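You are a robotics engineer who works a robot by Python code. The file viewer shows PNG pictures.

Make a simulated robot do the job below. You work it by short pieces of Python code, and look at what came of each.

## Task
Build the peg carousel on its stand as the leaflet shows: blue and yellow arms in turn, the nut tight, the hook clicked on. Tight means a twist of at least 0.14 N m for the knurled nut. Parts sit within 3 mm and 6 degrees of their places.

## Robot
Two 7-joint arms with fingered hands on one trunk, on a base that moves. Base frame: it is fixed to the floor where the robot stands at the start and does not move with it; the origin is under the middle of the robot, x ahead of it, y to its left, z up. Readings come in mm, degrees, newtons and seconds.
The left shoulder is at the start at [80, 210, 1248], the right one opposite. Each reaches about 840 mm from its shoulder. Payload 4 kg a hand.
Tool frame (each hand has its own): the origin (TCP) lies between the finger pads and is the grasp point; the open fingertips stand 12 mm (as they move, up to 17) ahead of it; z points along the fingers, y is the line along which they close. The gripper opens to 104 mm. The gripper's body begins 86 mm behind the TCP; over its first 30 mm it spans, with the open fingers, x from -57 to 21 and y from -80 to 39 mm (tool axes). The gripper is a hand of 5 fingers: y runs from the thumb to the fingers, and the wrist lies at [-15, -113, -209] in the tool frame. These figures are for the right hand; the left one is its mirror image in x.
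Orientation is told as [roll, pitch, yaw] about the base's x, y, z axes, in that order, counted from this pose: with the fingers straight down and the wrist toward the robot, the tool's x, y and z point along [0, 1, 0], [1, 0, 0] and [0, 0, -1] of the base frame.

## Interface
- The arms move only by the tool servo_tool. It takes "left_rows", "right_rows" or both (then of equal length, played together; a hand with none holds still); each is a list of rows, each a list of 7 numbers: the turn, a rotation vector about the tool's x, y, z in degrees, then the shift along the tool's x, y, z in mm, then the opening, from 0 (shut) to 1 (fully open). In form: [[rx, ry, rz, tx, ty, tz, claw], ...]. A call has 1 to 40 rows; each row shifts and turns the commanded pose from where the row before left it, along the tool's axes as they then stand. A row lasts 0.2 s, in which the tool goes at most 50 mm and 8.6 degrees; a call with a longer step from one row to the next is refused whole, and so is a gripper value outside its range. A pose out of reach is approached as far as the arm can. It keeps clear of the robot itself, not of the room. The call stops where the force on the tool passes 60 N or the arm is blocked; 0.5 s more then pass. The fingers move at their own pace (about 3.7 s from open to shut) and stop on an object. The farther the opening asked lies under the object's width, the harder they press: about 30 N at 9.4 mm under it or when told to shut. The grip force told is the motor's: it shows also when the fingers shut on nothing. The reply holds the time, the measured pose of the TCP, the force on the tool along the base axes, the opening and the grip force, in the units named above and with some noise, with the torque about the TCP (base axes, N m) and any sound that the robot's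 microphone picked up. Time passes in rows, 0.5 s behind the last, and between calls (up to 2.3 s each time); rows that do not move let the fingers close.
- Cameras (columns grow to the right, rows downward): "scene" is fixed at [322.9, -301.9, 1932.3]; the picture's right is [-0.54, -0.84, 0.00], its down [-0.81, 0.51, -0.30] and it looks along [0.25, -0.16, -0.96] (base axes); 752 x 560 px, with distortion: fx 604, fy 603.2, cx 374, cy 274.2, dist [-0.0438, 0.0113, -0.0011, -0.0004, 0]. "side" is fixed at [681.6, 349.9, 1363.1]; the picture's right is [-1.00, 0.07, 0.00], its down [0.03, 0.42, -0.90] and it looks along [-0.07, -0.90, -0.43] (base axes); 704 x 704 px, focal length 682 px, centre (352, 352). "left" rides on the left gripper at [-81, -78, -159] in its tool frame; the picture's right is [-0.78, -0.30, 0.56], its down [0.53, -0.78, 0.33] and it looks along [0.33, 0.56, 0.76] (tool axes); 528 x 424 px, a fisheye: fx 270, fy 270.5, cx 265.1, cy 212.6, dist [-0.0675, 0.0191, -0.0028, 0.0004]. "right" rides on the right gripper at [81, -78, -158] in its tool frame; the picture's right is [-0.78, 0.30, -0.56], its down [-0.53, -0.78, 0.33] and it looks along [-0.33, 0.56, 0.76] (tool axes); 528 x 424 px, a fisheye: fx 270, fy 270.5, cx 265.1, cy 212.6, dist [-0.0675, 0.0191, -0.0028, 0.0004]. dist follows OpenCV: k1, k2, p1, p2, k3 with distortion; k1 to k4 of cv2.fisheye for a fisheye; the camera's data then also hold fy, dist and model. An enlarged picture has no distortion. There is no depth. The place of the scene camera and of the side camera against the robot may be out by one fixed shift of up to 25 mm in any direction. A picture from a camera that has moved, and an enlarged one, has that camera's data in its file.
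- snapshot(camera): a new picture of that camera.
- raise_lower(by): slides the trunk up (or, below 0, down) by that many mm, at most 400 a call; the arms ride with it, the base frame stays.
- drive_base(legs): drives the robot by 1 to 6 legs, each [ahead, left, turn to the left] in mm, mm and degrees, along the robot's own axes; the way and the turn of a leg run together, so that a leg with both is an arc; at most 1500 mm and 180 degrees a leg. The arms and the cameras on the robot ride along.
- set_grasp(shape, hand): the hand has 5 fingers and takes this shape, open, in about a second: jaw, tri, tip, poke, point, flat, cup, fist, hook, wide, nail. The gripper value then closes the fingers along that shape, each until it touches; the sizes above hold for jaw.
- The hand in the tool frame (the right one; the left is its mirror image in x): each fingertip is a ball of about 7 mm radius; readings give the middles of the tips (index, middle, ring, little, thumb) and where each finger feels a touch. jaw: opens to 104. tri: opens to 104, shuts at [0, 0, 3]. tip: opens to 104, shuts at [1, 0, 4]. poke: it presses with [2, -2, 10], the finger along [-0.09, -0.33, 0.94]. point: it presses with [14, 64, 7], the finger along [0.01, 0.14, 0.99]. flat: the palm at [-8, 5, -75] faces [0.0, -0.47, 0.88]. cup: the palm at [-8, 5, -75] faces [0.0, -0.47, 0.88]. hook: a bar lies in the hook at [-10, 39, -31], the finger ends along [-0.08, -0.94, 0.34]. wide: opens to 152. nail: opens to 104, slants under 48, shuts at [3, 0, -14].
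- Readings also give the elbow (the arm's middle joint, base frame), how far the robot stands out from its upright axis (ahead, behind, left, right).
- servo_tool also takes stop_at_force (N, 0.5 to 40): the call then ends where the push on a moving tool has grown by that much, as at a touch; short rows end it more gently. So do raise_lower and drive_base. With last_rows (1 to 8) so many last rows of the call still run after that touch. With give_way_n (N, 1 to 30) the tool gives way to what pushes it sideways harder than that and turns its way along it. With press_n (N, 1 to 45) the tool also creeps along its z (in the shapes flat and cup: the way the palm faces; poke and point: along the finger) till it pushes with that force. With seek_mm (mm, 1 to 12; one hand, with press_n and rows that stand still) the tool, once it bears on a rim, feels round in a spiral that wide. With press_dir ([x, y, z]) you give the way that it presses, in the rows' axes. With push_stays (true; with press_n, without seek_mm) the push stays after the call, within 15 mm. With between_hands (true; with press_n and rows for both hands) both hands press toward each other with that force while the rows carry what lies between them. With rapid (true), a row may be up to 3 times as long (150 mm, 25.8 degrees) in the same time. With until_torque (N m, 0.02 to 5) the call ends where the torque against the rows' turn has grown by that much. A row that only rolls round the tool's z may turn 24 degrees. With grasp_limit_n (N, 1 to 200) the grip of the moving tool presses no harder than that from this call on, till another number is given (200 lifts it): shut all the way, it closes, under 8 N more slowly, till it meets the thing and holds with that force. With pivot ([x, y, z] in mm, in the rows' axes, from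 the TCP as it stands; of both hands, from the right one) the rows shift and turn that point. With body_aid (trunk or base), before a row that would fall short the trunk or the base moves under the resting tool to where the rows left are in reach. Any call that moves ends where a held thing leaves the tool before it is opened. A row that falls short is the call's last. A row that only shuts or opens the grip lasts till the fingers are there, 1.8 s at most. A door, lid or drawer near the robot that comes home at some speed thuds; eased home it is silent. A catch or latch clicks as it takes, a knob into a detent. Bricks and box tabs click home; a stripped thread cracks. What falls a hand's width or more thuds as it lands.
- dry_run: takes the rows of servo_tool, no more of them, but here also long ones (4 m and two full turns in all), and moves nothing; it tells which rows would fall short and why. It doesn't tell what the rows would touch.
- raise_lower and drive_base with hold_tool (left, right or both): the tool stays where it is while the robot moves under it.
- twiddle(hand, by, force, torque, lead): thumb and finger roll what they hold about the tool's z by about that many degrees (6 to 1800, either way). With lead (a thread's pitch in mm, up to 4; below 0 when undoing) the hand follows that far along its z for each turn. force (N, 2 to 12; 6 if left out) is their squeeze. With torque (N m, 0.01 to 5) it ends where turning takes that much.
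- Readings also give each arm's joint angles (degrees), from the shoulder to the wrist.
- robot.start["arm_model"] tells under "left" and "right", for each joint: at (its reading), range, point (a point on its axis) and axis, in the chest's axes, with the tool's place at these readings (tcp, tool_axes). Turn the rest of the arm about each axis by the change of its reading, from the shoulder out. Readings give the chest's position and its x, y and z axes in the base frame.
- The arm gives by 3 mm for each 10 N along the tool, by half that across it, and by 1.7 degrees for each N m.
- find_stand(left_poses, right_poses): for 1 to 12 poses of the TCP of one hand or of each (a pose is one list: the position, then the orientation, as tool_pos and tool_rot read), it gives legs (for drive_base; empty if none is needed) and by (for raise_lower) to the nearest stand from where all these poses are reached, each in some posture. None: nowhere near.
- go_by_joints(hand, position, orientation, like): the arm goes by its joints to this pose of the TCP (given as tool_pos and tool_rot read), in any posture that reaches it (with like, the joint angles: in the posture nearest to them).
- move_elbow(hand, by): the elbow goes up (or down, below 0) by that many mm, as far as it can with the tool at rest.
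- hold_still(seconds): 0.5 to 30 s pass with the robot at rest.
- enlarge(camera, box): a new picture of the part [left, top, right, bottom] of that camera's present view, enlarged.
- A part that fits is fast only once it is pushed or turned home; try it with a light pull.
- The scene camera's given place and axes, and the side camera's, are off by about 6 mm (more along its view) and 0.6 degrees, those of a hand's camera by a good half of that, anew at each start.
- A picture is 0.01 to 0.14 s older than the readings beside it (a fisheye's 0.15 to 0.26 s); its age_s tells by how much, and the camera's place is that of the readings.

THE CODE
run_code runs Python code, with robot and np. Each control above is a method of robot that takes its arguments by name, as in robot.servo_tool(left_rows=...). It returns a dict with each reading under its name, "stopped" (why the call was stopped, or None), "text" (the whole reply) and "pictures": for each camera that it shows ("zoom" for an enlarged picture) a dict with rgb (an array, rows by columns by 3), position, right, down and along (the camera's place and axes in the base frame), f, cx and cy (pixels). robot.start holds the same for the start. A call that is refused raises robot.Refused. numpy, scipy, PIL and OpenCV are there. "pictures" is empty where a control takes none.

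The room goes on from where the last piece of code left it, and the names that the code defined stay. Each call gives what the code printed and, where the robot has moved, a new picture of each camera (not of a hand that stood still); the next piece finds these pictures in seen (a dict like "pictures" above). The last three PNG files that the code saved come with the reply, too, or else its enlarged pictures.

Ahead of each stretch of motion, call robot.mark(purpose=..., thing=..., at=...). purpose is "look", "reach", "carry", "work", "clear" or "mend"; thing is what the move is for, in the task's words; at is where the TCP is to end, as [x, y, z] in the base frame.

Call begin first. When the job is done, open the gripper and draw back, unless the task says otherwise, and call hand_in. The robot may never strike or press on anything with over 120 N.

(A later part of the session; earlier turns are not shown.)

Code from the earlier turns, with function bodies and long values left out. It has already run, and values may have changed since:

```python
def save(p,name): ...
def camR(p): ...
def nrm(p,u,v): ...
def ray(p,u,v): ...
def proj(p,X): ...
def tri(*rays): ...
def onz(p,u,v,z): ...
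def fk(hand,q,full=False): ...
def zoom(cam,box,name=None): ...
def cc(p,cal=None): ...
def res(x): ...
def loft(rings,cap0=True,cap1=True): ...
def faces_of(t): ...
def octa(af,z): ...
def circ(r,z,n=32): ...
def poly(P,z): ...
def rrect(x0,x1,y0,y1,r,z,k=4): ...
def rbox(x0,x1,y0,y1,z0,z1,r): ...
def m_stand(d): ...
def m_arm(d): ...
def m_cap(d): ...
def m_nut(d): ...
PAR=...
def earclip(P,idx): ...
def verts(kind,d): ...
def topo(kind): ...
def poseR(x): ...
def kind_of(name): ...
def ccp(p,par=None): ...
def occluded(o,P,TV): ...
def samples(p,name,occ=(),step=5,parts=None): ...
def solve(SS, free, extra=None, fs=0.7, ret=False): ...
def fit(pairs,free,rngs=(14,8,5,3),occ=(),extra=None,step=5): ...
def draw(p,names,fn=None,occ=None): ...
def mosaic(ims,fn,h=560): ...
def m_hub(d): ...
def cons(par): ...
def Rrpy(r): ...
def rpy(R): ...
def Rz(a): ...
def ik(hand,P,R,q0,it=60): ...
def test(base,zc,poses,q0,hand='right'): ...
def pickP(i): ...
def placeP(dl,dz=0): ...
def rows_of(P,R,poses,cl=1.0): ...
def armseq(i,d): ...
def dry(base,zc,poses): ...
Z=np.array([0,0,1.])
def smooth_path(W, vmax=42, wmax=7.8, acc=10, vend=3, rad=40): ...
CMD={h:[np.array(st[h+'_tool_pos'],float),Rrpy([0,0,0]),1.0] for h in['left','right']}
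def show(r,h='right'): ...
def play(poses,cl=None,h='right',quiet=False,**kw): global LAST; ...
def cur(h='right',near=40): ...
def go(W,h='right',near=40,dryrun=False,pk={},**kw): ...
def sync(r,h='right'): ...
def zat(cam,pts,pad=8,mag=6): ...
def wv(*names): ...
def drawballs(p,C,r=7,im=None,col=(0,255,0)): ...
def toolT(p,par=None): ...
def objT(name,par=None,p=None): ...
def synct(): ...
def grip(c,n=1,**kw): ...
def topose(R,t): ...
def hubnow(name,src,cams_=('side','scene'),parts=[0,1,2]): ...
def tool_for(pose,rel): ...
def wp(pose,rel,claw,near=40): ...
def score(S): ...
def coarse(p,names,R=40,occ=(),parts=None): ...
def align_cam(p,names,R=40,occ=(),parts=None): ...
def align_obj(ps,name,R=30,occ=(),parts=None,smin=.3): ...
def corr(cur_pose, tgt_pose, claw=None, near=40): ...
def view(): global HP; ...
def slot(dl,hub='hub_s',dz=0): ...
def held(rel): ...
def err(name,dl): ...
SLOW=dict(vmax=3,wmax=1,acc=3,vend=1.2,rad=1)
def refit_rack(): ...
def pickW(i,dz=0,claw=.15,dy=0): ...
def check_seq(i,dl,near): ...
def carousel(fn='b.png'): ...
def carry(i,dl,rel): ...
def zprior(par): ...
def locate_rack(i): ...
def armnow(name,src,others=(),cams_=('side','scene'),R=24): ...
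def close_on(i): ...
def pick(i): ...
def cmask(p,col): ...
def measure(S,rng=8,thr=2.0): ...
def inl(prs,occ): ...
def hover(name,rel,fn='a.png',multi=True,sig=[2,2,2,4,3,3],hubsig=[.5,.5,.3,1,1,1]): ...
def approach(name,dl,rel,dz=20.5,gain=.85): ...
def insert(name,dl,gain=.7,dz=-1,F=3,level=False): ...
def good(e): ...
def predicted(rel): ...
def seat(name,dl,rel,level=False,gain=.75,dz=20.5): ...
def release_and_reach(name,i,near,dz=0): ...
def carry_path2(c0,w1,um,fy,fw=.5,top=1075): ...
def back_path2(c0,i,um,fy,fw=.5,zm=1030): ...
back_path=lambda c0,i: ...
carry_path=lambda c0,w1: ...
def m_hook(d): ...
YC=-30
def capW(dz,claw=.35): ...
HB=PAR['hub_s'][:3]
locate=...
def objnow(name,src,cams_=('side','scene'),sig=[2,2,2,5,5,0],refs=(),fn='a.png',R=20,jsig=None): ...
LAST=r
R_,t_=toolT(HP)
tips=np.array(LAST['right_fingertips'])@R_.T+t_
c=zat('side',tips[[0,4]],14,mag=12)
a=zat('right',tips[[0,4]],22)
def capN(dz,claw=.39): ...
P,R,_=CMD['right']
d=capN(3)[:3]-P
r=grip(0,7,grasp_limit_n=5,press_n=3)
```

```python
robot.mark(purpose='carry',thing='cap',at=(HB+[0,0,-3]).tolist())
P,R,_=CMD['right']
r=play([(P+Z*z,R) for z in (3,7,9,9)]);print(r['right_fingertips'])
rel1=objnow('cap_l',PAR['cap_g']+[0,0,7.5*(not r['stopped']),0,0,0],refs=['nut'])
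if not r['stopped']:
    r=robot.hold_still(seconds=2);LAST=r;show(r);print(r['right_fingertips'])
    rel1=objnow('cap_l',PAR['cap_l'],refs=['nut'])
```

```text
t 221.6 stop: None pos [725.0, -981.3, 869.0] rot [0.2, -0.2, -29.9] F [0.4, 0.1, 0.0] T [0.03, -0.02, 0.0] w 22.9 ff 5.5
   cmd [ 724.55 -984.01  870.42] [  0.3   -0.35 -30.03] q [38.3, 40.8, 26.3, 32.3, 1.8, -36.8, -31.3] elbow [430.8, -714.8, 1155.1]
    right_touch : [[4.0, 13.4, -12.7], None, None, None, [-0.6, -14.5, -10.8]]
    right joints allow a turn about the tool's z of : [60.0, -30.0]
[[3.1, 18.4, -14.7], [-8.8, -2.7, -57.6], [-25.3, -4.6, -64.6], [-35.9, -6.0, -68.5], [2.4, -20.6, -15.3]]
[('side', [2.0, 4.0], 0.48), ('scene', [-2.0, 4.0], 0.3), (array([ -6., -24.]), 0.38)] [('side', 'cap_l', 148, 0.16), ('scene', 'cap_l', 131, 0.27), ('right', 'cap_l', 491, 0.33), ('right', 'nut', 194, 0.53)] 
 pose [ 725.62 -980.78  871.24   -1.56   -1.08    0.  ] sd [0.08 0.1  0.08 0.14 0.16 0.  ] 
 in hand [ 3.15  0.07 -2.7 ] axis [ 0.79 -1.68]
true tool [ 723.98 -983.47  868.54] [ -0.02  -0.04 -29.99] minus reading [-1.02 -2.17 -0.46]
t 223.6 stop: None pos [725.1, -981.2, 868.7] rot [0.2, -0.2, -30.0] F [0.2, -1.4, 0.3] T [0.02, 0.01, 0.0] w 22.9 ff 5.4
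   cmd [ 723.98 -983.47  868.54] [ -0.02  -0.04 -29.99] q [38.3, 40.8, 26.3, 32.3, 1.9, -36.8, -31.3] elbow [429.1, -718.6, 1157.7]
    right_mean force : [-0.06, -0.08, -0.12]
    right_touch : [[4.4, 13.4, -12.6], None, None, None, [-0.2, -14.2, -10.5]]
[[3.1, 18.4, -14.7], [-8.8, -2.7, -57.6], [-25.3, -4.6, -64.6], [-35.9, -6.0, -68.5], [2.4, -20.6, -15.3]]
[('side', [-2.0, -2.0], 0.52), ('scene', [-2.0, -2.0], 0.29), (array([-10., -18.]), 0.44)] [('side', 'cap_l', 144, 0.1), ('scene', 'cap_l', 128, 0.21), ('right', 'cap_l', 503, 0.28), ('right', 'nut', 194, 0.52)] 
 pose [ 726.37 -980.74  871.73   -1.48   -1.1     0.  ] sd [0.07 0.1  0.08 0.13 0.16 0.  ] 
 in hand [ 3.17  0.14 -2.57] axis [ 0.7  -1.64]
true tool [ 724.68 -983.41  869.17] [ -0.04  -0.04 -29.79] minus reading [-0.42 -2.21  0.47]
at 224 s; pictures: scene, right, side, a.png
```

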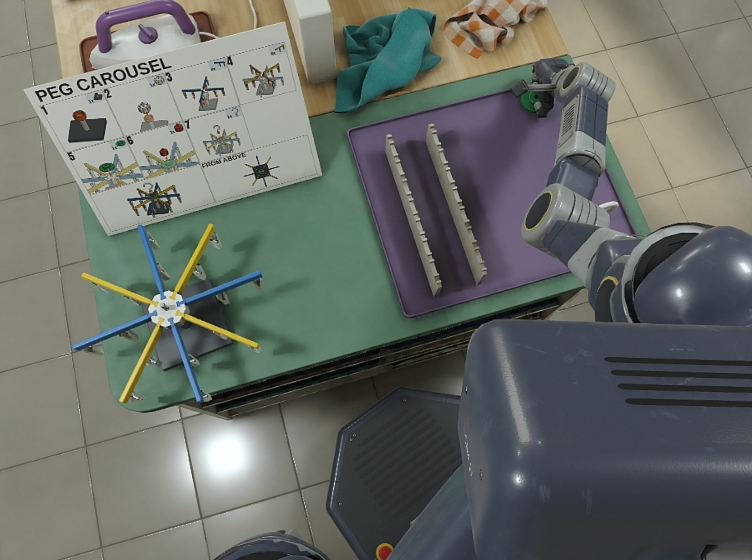

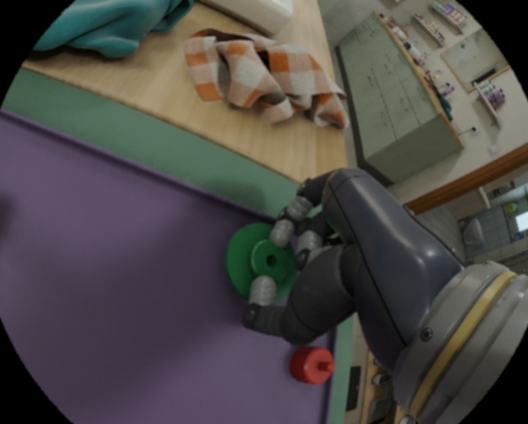

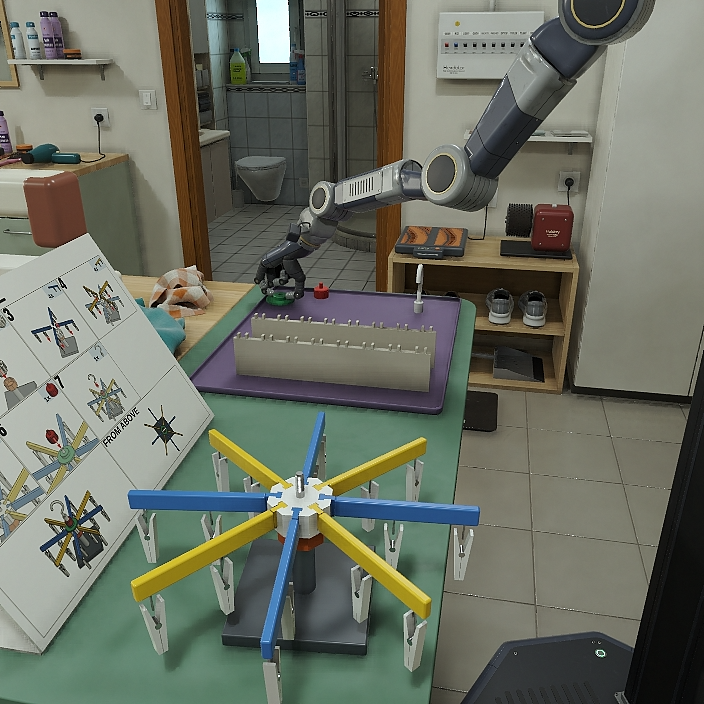

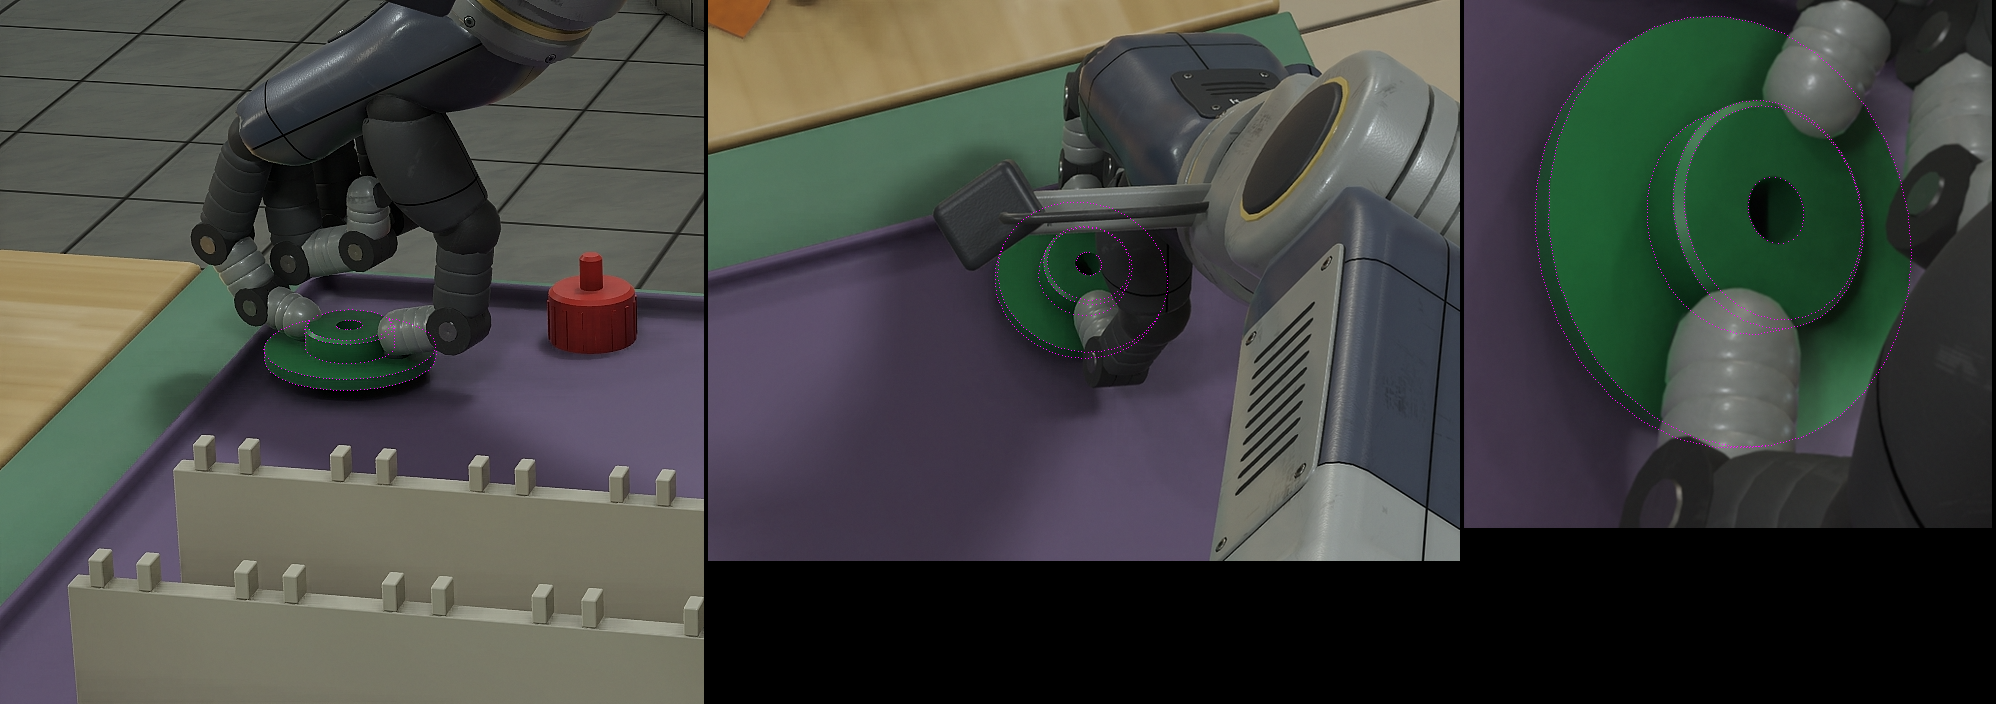

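```python
import inspect
tg=np.r_[HB[0],HB[1],1017,0,0,75]
w=wp(tg,rel1,0.0);print(w)
c=cur(near=0)
W=[np.r_[c[0],c[1]+3,930,c[3:]],np.r_[715,-900,1025,0,0,-22,0],np.r_[700,-560,1045,0,0,10,0],np.r_[w[0],w[1]-40,1045,w[3:]],w]
print(go(W,near=0,dryrun=True,pk=dict(vmax=30,wmax=5,acc=5,vend=3,rad=40)))
print(SLOW)
```

```text
[ 689.11 -176.28 1014.4     0.7     1.64   45.22    0.  ]
37 rows: every row is in reach
True
{'vmax': 3, 'wmax': 1, 'acc': 3, 'vend': 1.2, 'rad': 1}
at 224 s; pictures: scene, side
```

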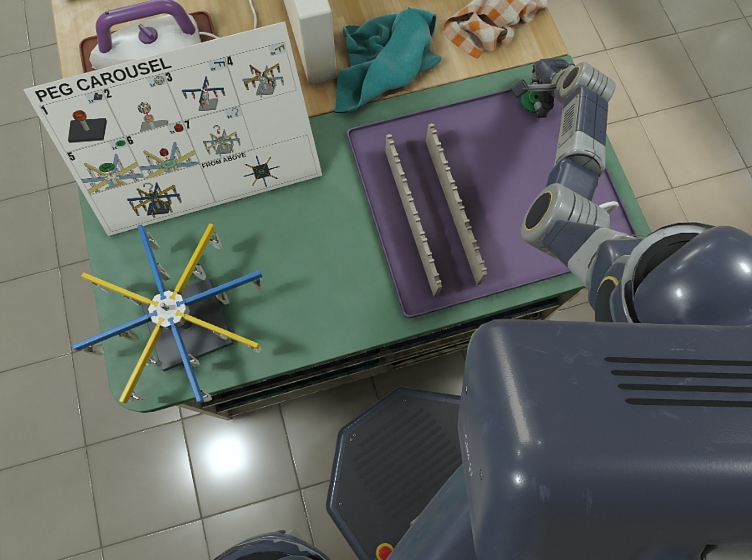

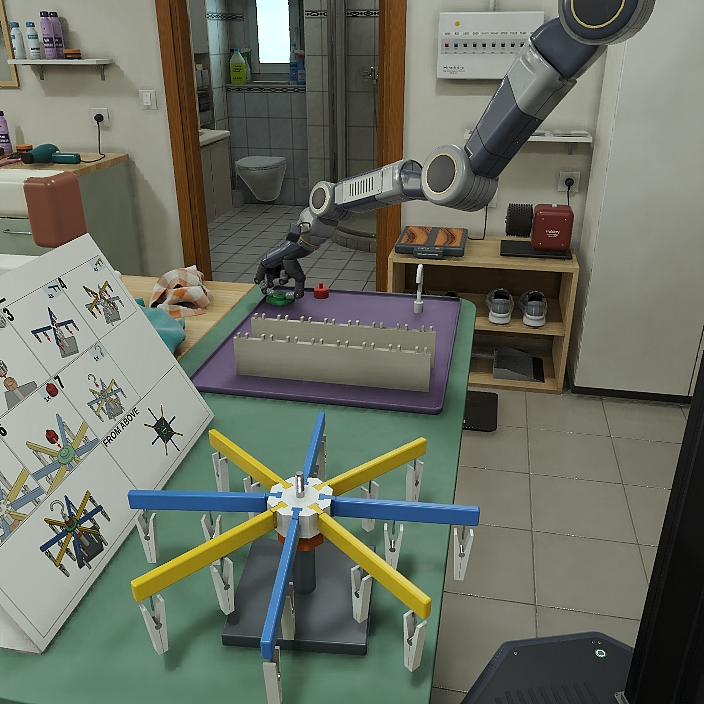

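```python
robot.mark(purpose='carry',thing='cap',at=[689,-176,982])
r=go(W,near=0,pk=dict(vmax=30,wmax=5,acc=5,vend=3,rad=40))
p=held(rel1);print(p)
rel2=objnow('cap_h',p,refs=['hub_s'])
```

```text
t 232.1 stop: None pos [694.3, -176.0, 1015.1] rot [0.8, 1.6, 44.9] F [0.0, 0.4, 0.0] T [-0.03, 0.03, 0.03] w 22.8 ff 4.3
   cmd [ 689.11 -176.28 1014.4 ] [ 0.7   1.64 45.22] q [-36.9, 46.4, -10.1, 50.4, 5.7, -60.7, 4.0] elbow [429.0, -490.5, 1174.5]
    right_touch : [[2.8, 14.4, -12.8], None, None, None, [-0.1, -13.6, -9.4]]
    right joints allow a turn about the tool's z of : [70.0, -50.0]
[ 694.14 -174.53 1018.9     0.07   -0.09   74.68]
[('side', [0.0, 2.0], 0.38), ('scene', [2.0, 0.0], 0.21), (array([ 4., -4.]), 0.42)] [('side', 'cap_h', 375, 0.17), ('scene', 'cap_h', 48, 1.26), ('right', 'cap_h', 419, 0.29), ('right', 'hub_s', 667, 0.26)] 
 pose [ 693.88 -174.66 1019.04    0.7     1.81   74.68] sd [0.04 0.06 0.05 0.13 0.1  0.  ] 
 in hand [ 3.18  0.25 -2.91] axis [1.15 0.44]
true tool [ 695.86 -177.12 1016.09] [ 0.85  1.48 44.93] minus reading [ 1.56 -1.12  0.99]
at 232 s; pictures: scene, right, side, a.png
```

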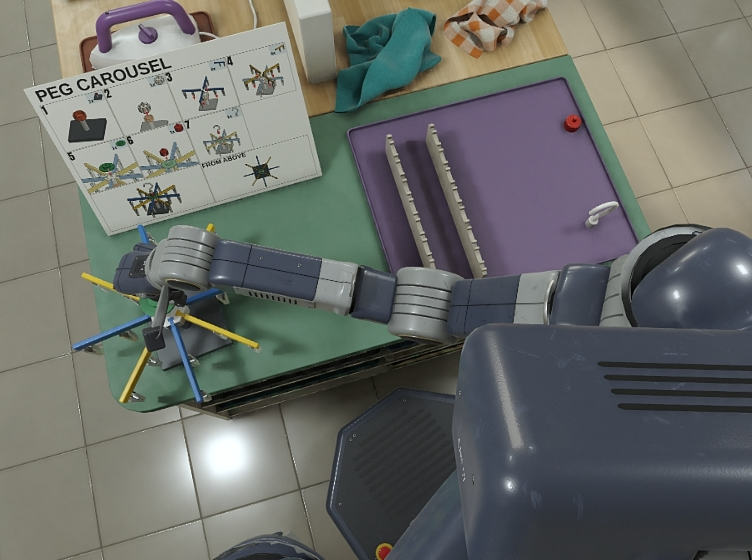

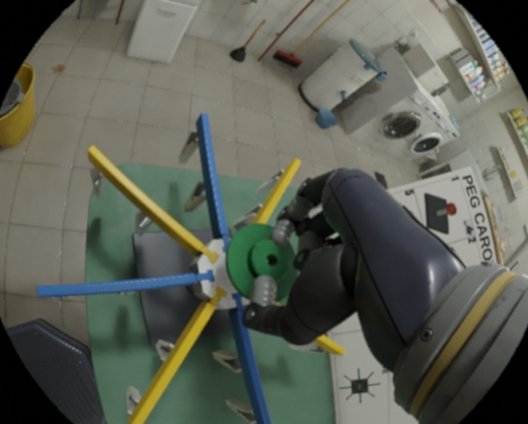

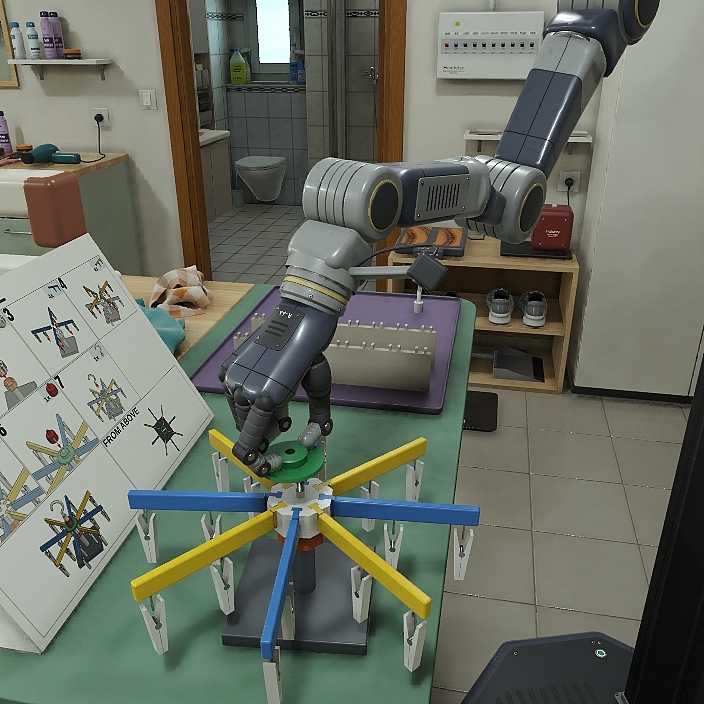

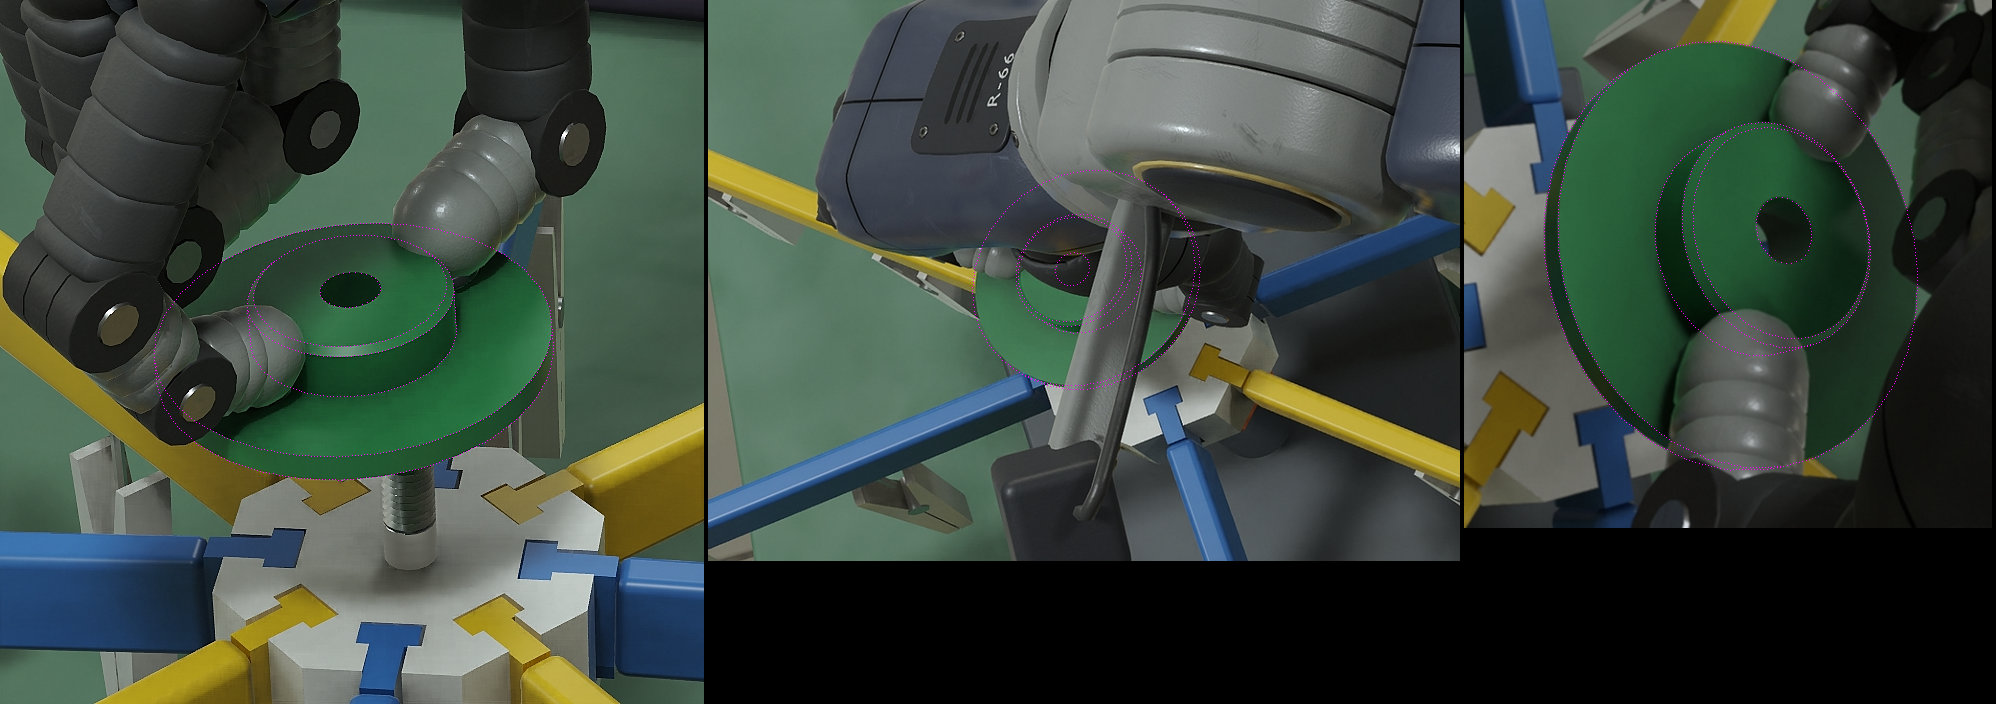

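```python
tg=np.r_[HB[0],HB[1],1011.5,0,0,PAR['cap_h'][5]]
w=corr(PAR['cap_h'],tg,0.0);print(w)
r=go([w],pk=SLOW)
p=held(rel2);print(p)
rel3=objnow('cap_h',p,refs=['hub_s']);print(PAR['cap_h'][:3]-HB)
```

```text
[ 689.08 -176.29 1008.52    1.15   -0.44   44.93    0.  ]
t 233.2 stop: None pos [686.3, -175.5, 1006.5] rot [0.6, -0.2, 45.0] F [0.2, -0.4, 0.5] T [0.01, -0.01, 0.03] w 22.8 ff 5.1
   cmd [ 689.08 -176.29 1008.52] [ 1.15 -0.44 44.93] q [-37.2, 43.7, -10.4, 52.6, 4.9, -58.5, 5.0] elbow [422.2, -494.9, 1165.9]
    right_touch : [[3.1, 13.9, -13.3], None, None, None, [-0.1, -14.0, -10.0]]
    right joints allow a turn about the tool's z of : [70.0, -60.0]
[ 686.14 -174.   1010.65   -0.35    0.48   74.74]
[('side', [-6.0, 0.0], 0.5), ('scene', [-4.0, -2.0], 0.27), (array([-6.,  2.]), 0.48)] [('side', 'cap_h', 366, 0.17), ('scene', 'cap_h', 61, 1.02), ('right', 'cap_h', 422, 0.23), ('right', 'hub_s', 411, 1.26)] 
 pose [ 686.87 -173.9  1010.67   -0.23    0.52   74.74] sd [0.04 0.06 0.06 0.12 0.1  0.  ] 
 in hand [ 3.05  0.44 -2.47] axis [1.09 0.57]
true tool [ 688.7  -176.34 1008.16] [ 0.63 -0.24 44.84] minus reading [ 2.4  -0.84  1.66]
[-0.17  0.02 26.74]
at 233 s; pictures: scene, right, side, a.png
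```

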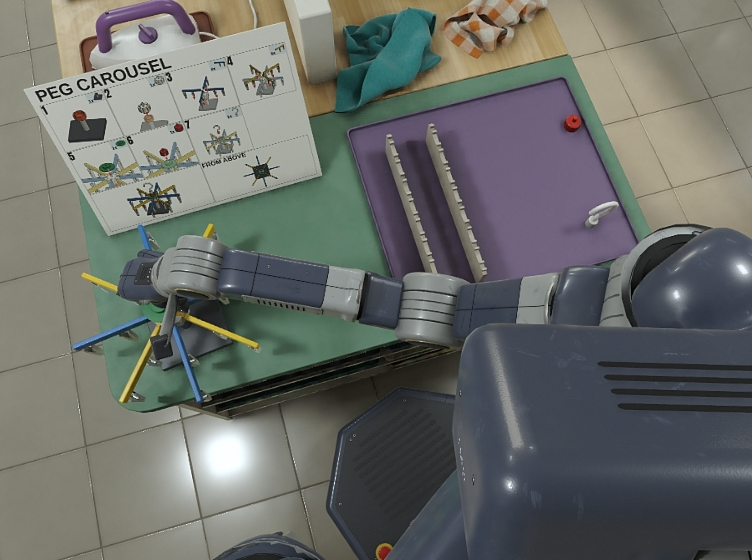

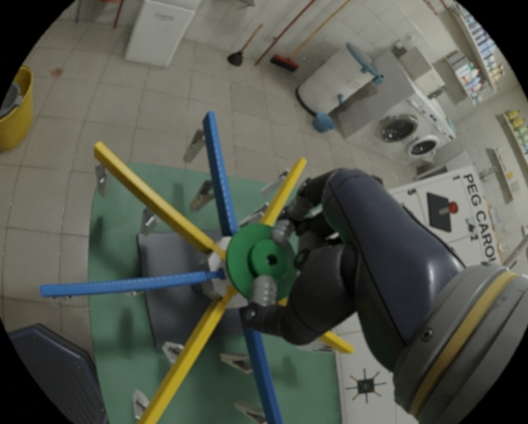

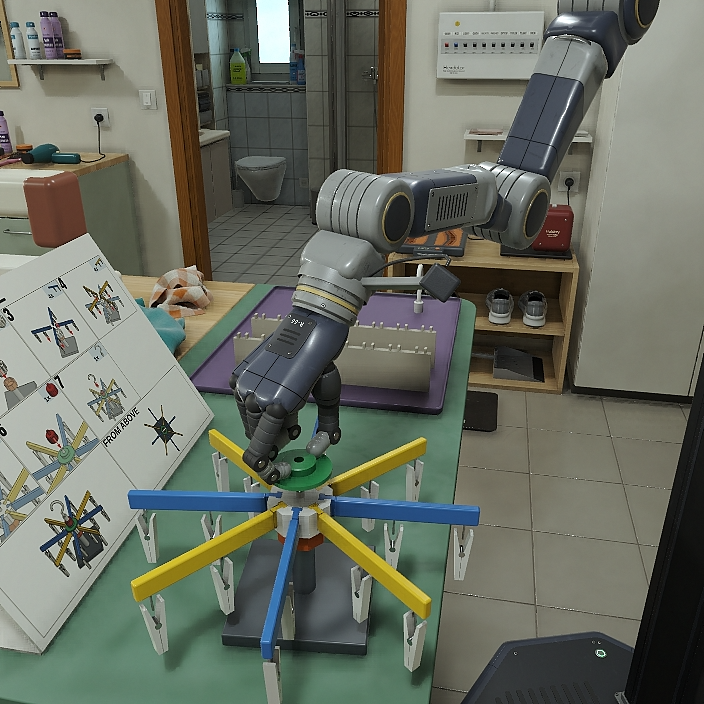

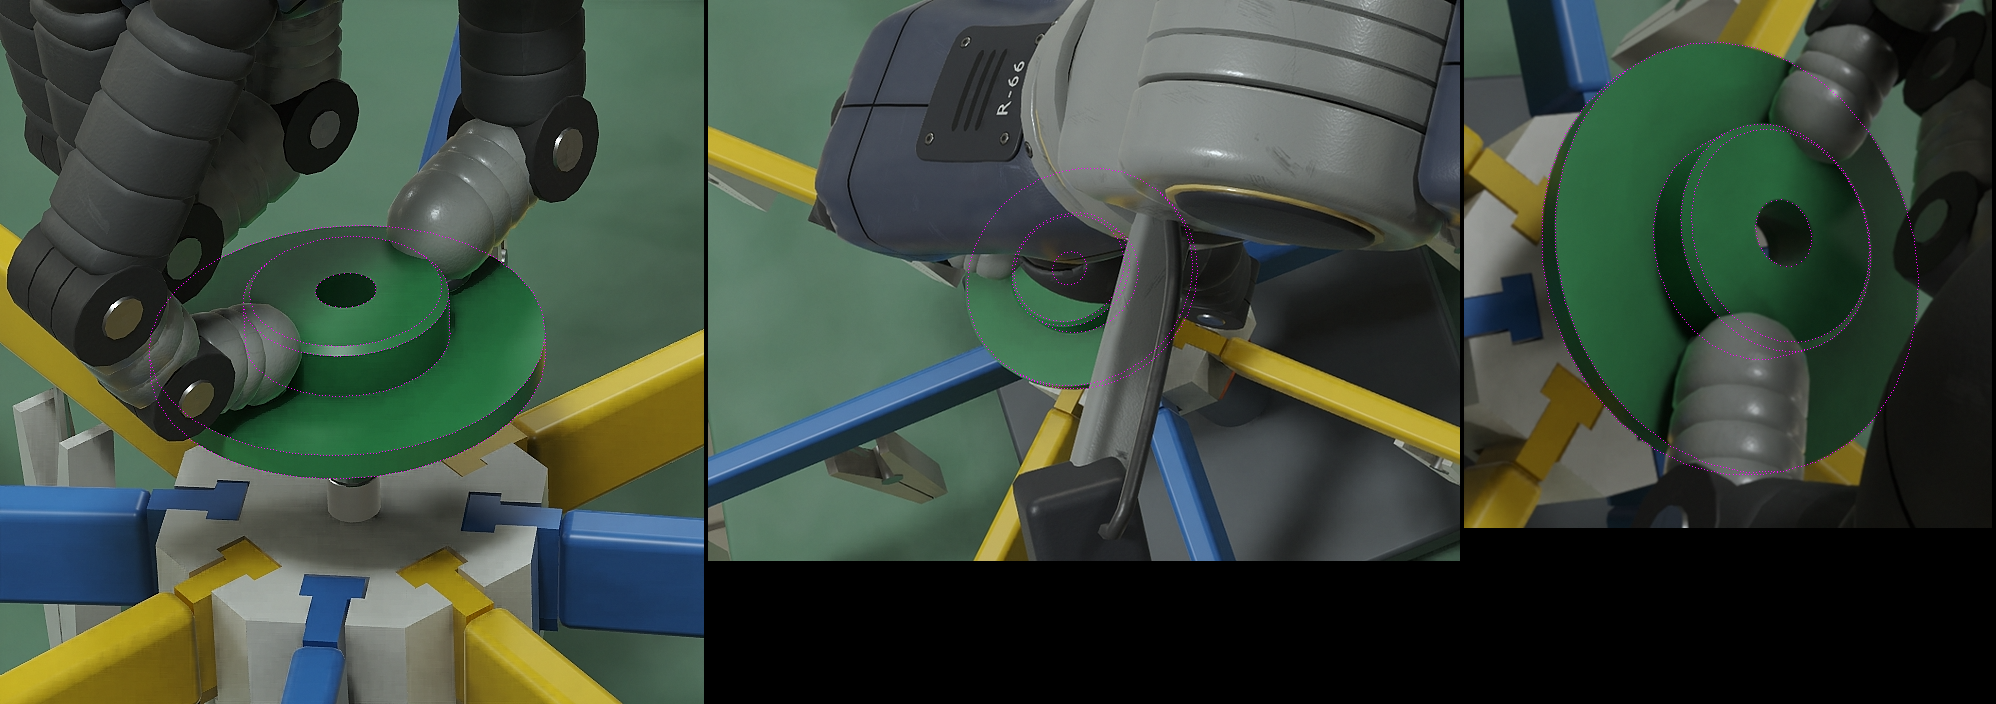

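```python
c=cur();w=c.copy();w[2]-=27.5;w[0]+=0.1
r=go([w],pk=SLOW,stop_at_force=3)
p=held(rel3);print(p)
rel4=objnow('cap_h',p,refs=['stand_c']);print(PAR['cap_h'][:3]-HB)
```

```text
t 235.5 stop: None pos [684.5, -173.7, 979.6] rot [0.8, -0.2, 45.0] F [0.2, -0.3, 1.7] T [-0.05, 0.0, 0.0] w 23.1 ff 5.7
   cmd [ 688.8  -176.34  980.66] [ 0.63 -0.24 44.84] q [-37.5, 42.9, -10.5, 48.6, 4.8, -53.7, 5.0] elbow [422.8, -499.6, 1166.2]
    right_touch : [[2.6, 13.5, -13.7], None, None, None, [-0.6, -14.3, -10.9]]
    right joints allow a turn about the tool's z of : [70.0, -50.0]
[ 684.57 -172.16  983.31   -0.06    0.47   74.9 ]
[('side', [-14.0, -12.0], 0.35), ('scene', [-2.0, -10.0], 0.26), (array([-20.,   4.]), 0.39)] [('side', 'cap_h', 319, 0.16), ('scene', 'cap_h', 63, 0.35), ('right', 'cap_h', 374, 0.26), ('right', 'stand_c', 350, 0.73)] 
 pose [ 686.86 -173.16  984.67   -1.32   -0.98   74.9 ] sd [0.04 0.08 0.07 0.14 0.11 0.  ] 
 in hand [ 2.6   0.22 -2.6 ] axis [ 1.48 -1.02]
true tool [ 688.53 -175.11  982.04] [ 0.83 -0.49 44.88] minus reading [ 4.03 -1.41  2.44]
[-0.18  0.76  0.75]
at 235 s; pictures: scene, right, side, a.png
```

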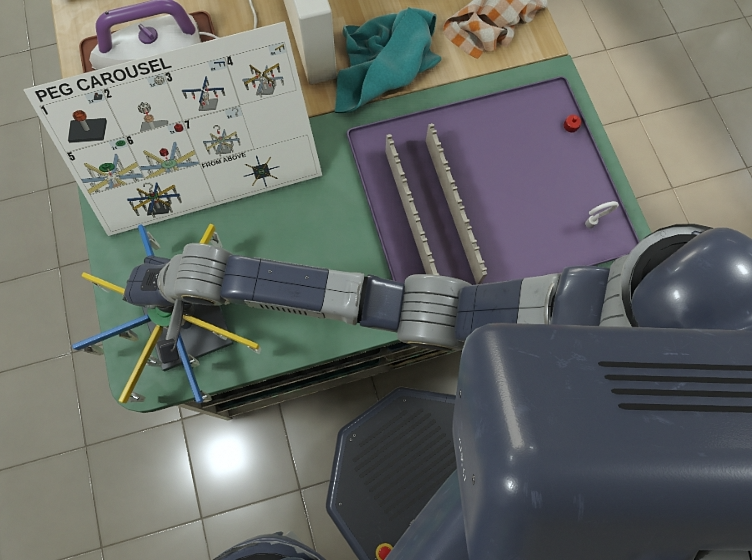

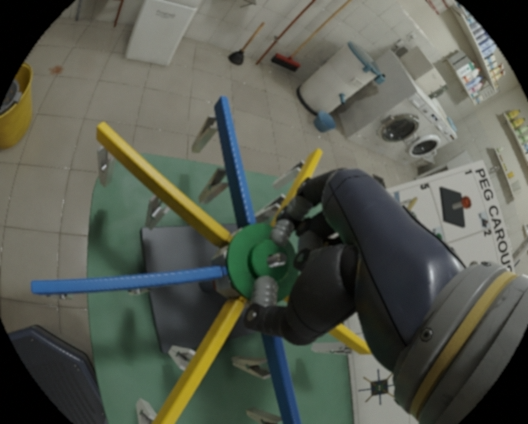

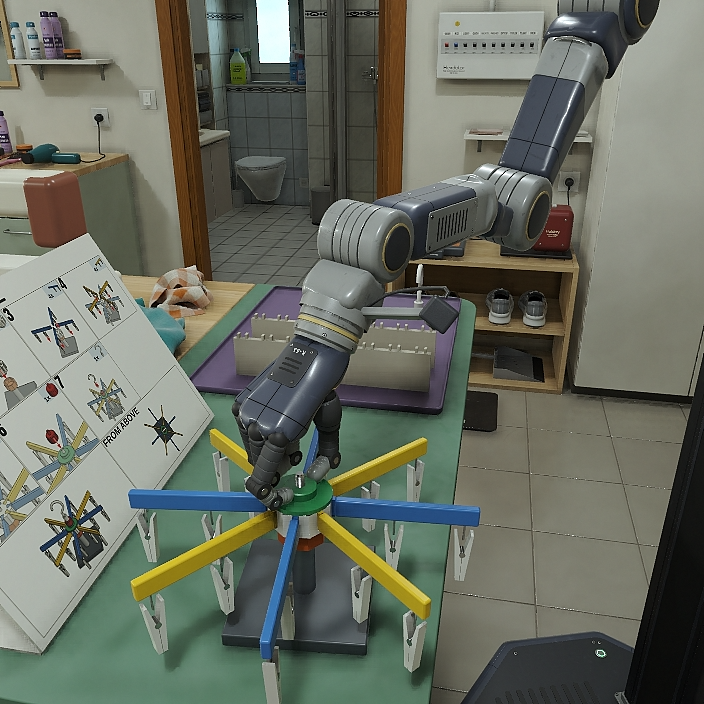

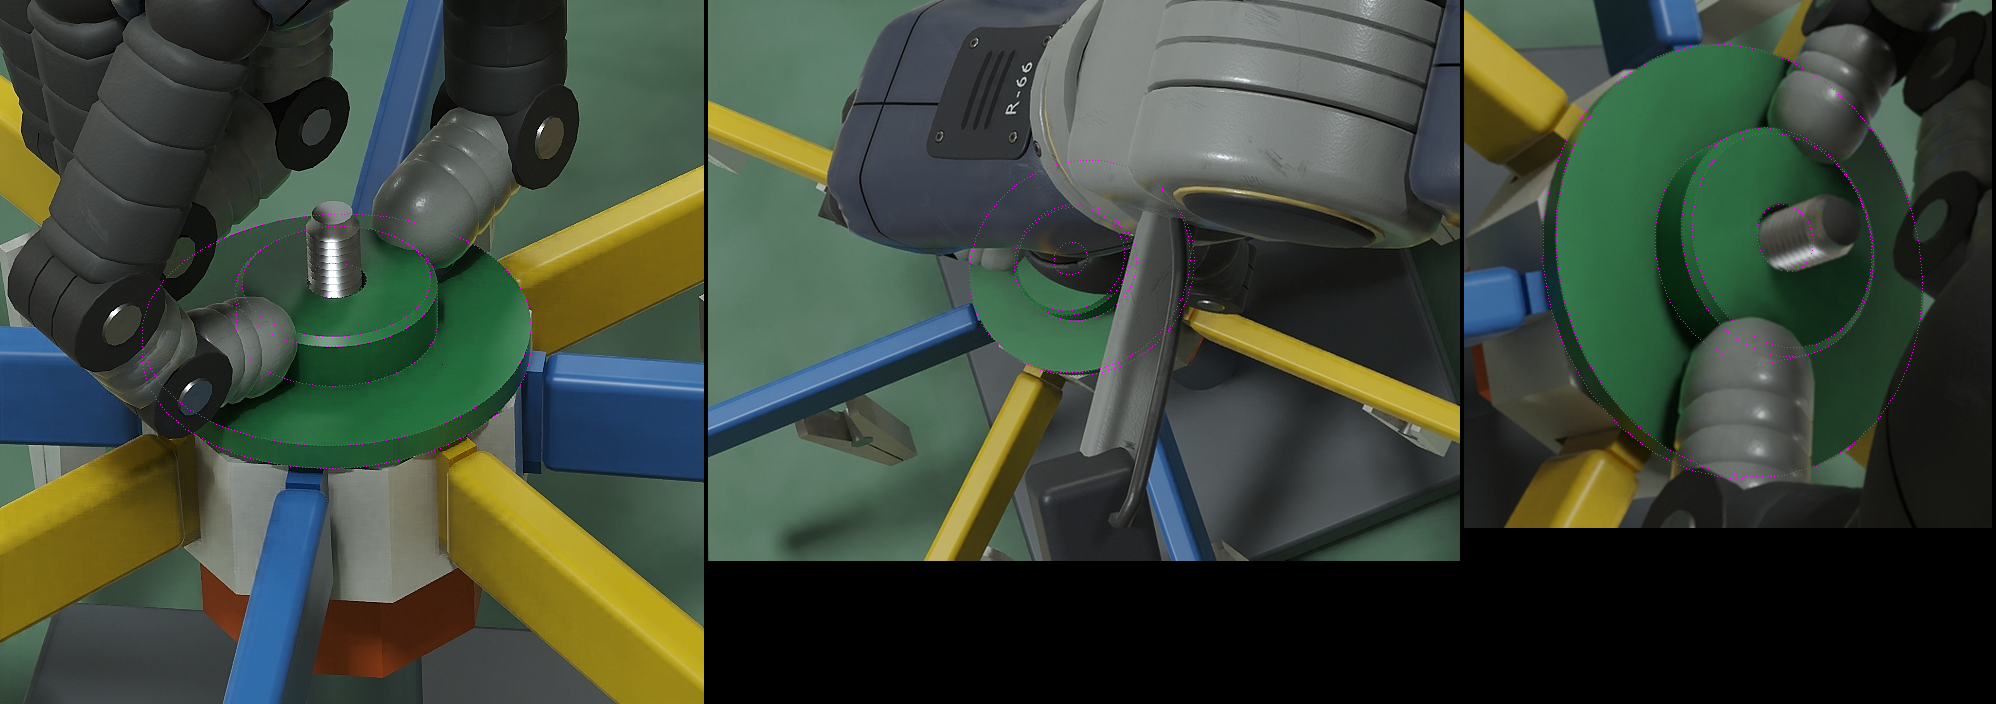

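```python
c=cur(near=0);N=PAR['nut']
W=[np.r_[c[:2],1035,0,0,45,0.42],np.r_[680,-560,1045,0,0,8,0.45],np.r_[N[0],N[1]+50,1010,0,0,-30,0.45],np.r_[N[0],N[1],925,0,0,-30,0.45]]
pk=dict(vmax=45,wmax=7,acc=8,vend=4,rad=40)
old=CMD['right'][2];CMD['right'][2]=0.39
ok=go(W,near=0,dryrun=True,pk=pk);CMD['right'][2]=old
if ok:
    robot.mark(purpose='clear',thing='cap',at=[689,-175,1035])
    r=grip(0.39,1)
    view();PAR['cap_s']=np.r_[HB,0,0,0];ps=[zat(k,wv('cap_s')) for k in ('side','right')]
    o=fit([(p,'cap_s') for p in ps],{'cap_s':(None,[2,2,2,5,5,0]),HP['jit']:HP['jp']},rngs=(8,5,3),step=4);print(PAR['cap_s'],o[1])
    mosaic([draw(p,['cap_s']) for p in ps],'a.png')
```

```text
27 rows: every row is in reach
t 237.0 stop: None pos [687.2, -173.8, 979.1] rot [0.7, -0.3, 45.0] F [2.2, 2.1, 0.0] T [0.03, 0.0, -0.03] w 43.0 ff 4.9
   cmd [ 688.53 -175.11  982.04] [ 0.83 -0.49 44.88] q [-37.5, 43.0, -10.4, 48.5, 4.8, -53.7, 5.0] elbow [422.8, -499.6, 1166.2]
    right_mean force : [0.35, 0.19, 1.88]
    right_touch : [[-2.5, 24.2, -7.8], None, None, None, None]
    right joints allow a turn about the tool's z of : [70.0, -50.0]
[ 685.76 -174.99  983.78    0.51   -0.53    0.  ] [('side', 'cap_s', 371, 0.17), ('right', 'cap_s', 465, 0.29)]
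at 237 s; pictures: scene, right, side, a.png
```

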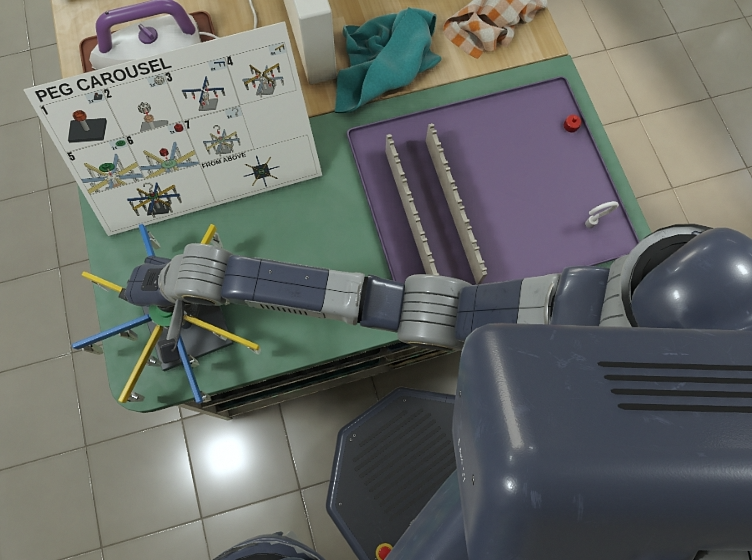

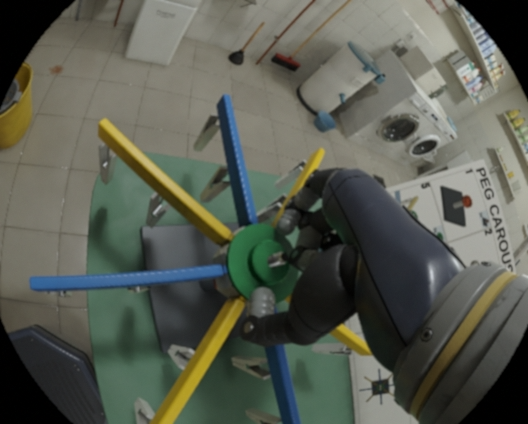

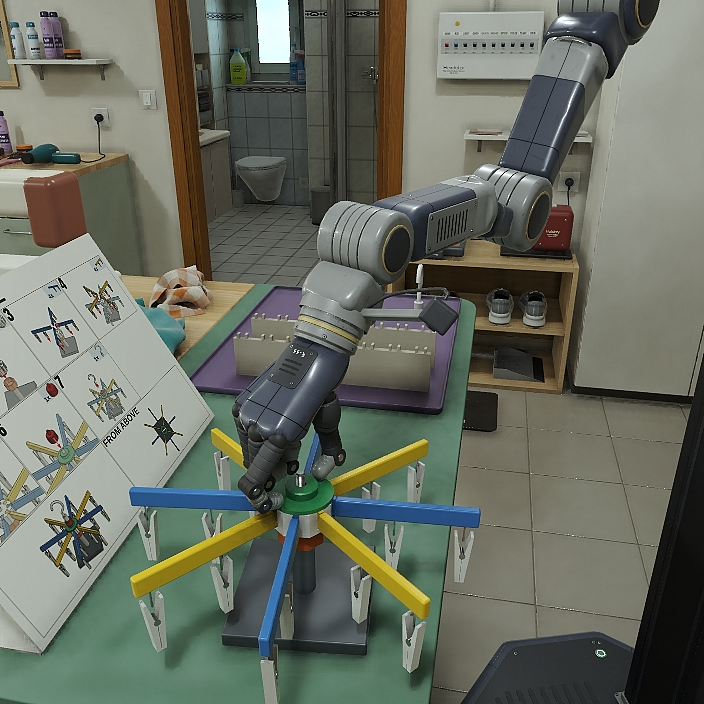

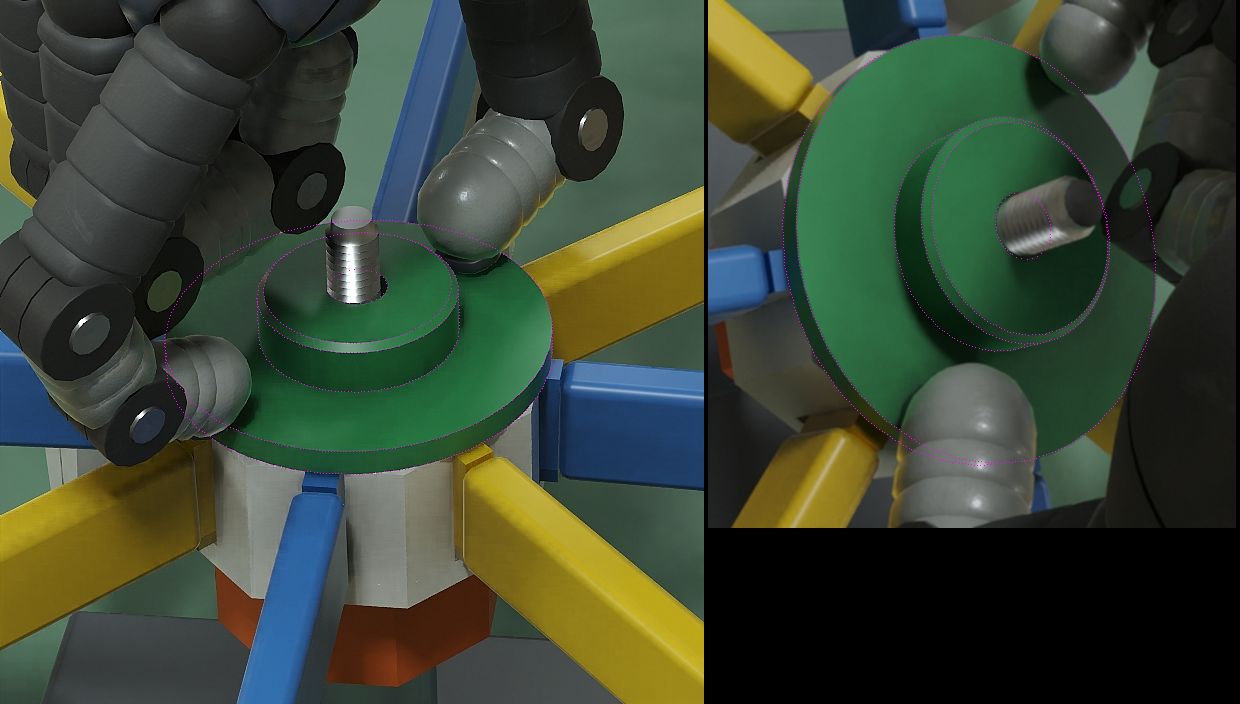

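```python
robot.mark(purpose='reach',thing='knurled nut',at=[643,-1011,878])
r=go(W,near=0,pk=pk)
r=robot.set_grasp(shape='tip',hand='right');LAST=r;CMD['right'][2]=1;show(r);print(r['right_fingertips'])
locate(['nut'])
carousel()
ps=[zat(k,wv('cap_s')) for k in ('side','scene')]
o=fit([(p,'cap_s') for p in ps],{'cap_s':(None,[2,2,2,5,5,0])},rngs=(8,5,3),step=4);print(PAR['cap_s'],o[1])
mosaic([draw(p,['cap_s']) for p in ps],'c.png')
```

```text
t 243.6 stop: None pos [640.5, -1010.2, 922.1] rot [-0.3, 0.2, -29.9] F [0.0, -0.2, 0.6] T [0.01, -0.01, -0.04] w 46.6 ff 0.0
   cmd [  642.86 -1011.31   925.  ] [  0.   0. -30.] q [40.2, 32.1, 30.9, 57.6, 6.8, -55.6, -40.2] elbow [396.4, -700.1, 1132.6]
    right joints allow a turn about the tool's z of : [110.0, -60.0]
t 244.5 stop: None pos [640.5, -1010.2, 922.2] rot [-0.3, 0.2, -29.9] F [0.6, 0.4, -0.2] T [-0.02, -0.02, 0.0] w 95.3 ff 0.0
   cmd [  642.86 -1011.31   925.  ] [  0.   0. -30.] q [40.2, 32.1, 30.9, 57.6, 6.8, -55.6, -40.2] elbow [396.4, -700.1, 1132.6]
[[0.2, 55.9, 3.1], [-9.1, -3.8, -46.1], [-24.9, -7.6, -55.2], [-36.8, -7.8, -60.4], [1.2, -57.8, 1.8]]
(array([ -2., -20.]), 0.44) [('right', 'nut', 387, 0.49)] {'j82': array([0.4 , 0.4 , 0.25, 0.1 , 0.1 , 0.11])}
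true tool [  640.07 -1011.54   922.41] [ -0.26   0.14 -30.06] minus reading [-0.43 -1.34  0.21]
hub [ 686.85 -174.03  983.93    0.05   -0.14   -9.48]
arm7_p in slot axes (out, across, up, roll, pitch, yaw): [-0.22  0.42 -0.42  0.08  1.41 -0.12] foot [ -0.66   0.45 -18.41]
arm6_p in slot axes (out, across, up, roll, pitch, yaw): [-0.25 -0.25 -0.24  0.27  2.01 -0.22] foot [ -0.88  -0.16 -18.22]
arm3_p in slot axes (out, across, up, roll, pitch, yaw): [-0.12 -0.02 -0.28 -0.29  1.73 -0.04] foot [ -0.66  -0.11 -18.27]
arm0_p in slot axes (out, across, up, roll, pitch, yaw): [-0.49 -0.28 -0.23  0.32  1.53 -0.04] foot [ -0.97  -0.18 -18.23]
arm1_p in slot axes (out, across, up, roll, pitch, yaw): [-0.33 -0.37 -0.16 -0.2   1.51 -0.01] foot [ -0.81  -0.43 -18.15]
arm2_p in slot axes (out, across, up, roll, pitch, yaw): [ 0.18 -0.05 -0.2   0.02  1.7  -0.05] foot [ -0.36  -0.04 -18.19]
arm4_p in slot axes (out, across, up, roll, pitch, yaw): [ 0.16 -0.04 -0.11  0.14  1.57 -0.01] foot [ -0.33   0.01 -18.1 ]
arm5_p in slot axes (out, across, up, roll, pitch, yaw): [ 0.54  0.29 -0.16  0.6   1.72 -0.09] foot [ -0.     0.48 -18.15]
[ 686.36 -174.11  983.95    0.15    0.02    0.  ] [('side', 'cap_s', 475, 0.18), ('scene', 'cap_s', 268, 0.18)]
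at 245 s; pictures: scene, right, side, a.png, b.png, c.png
```

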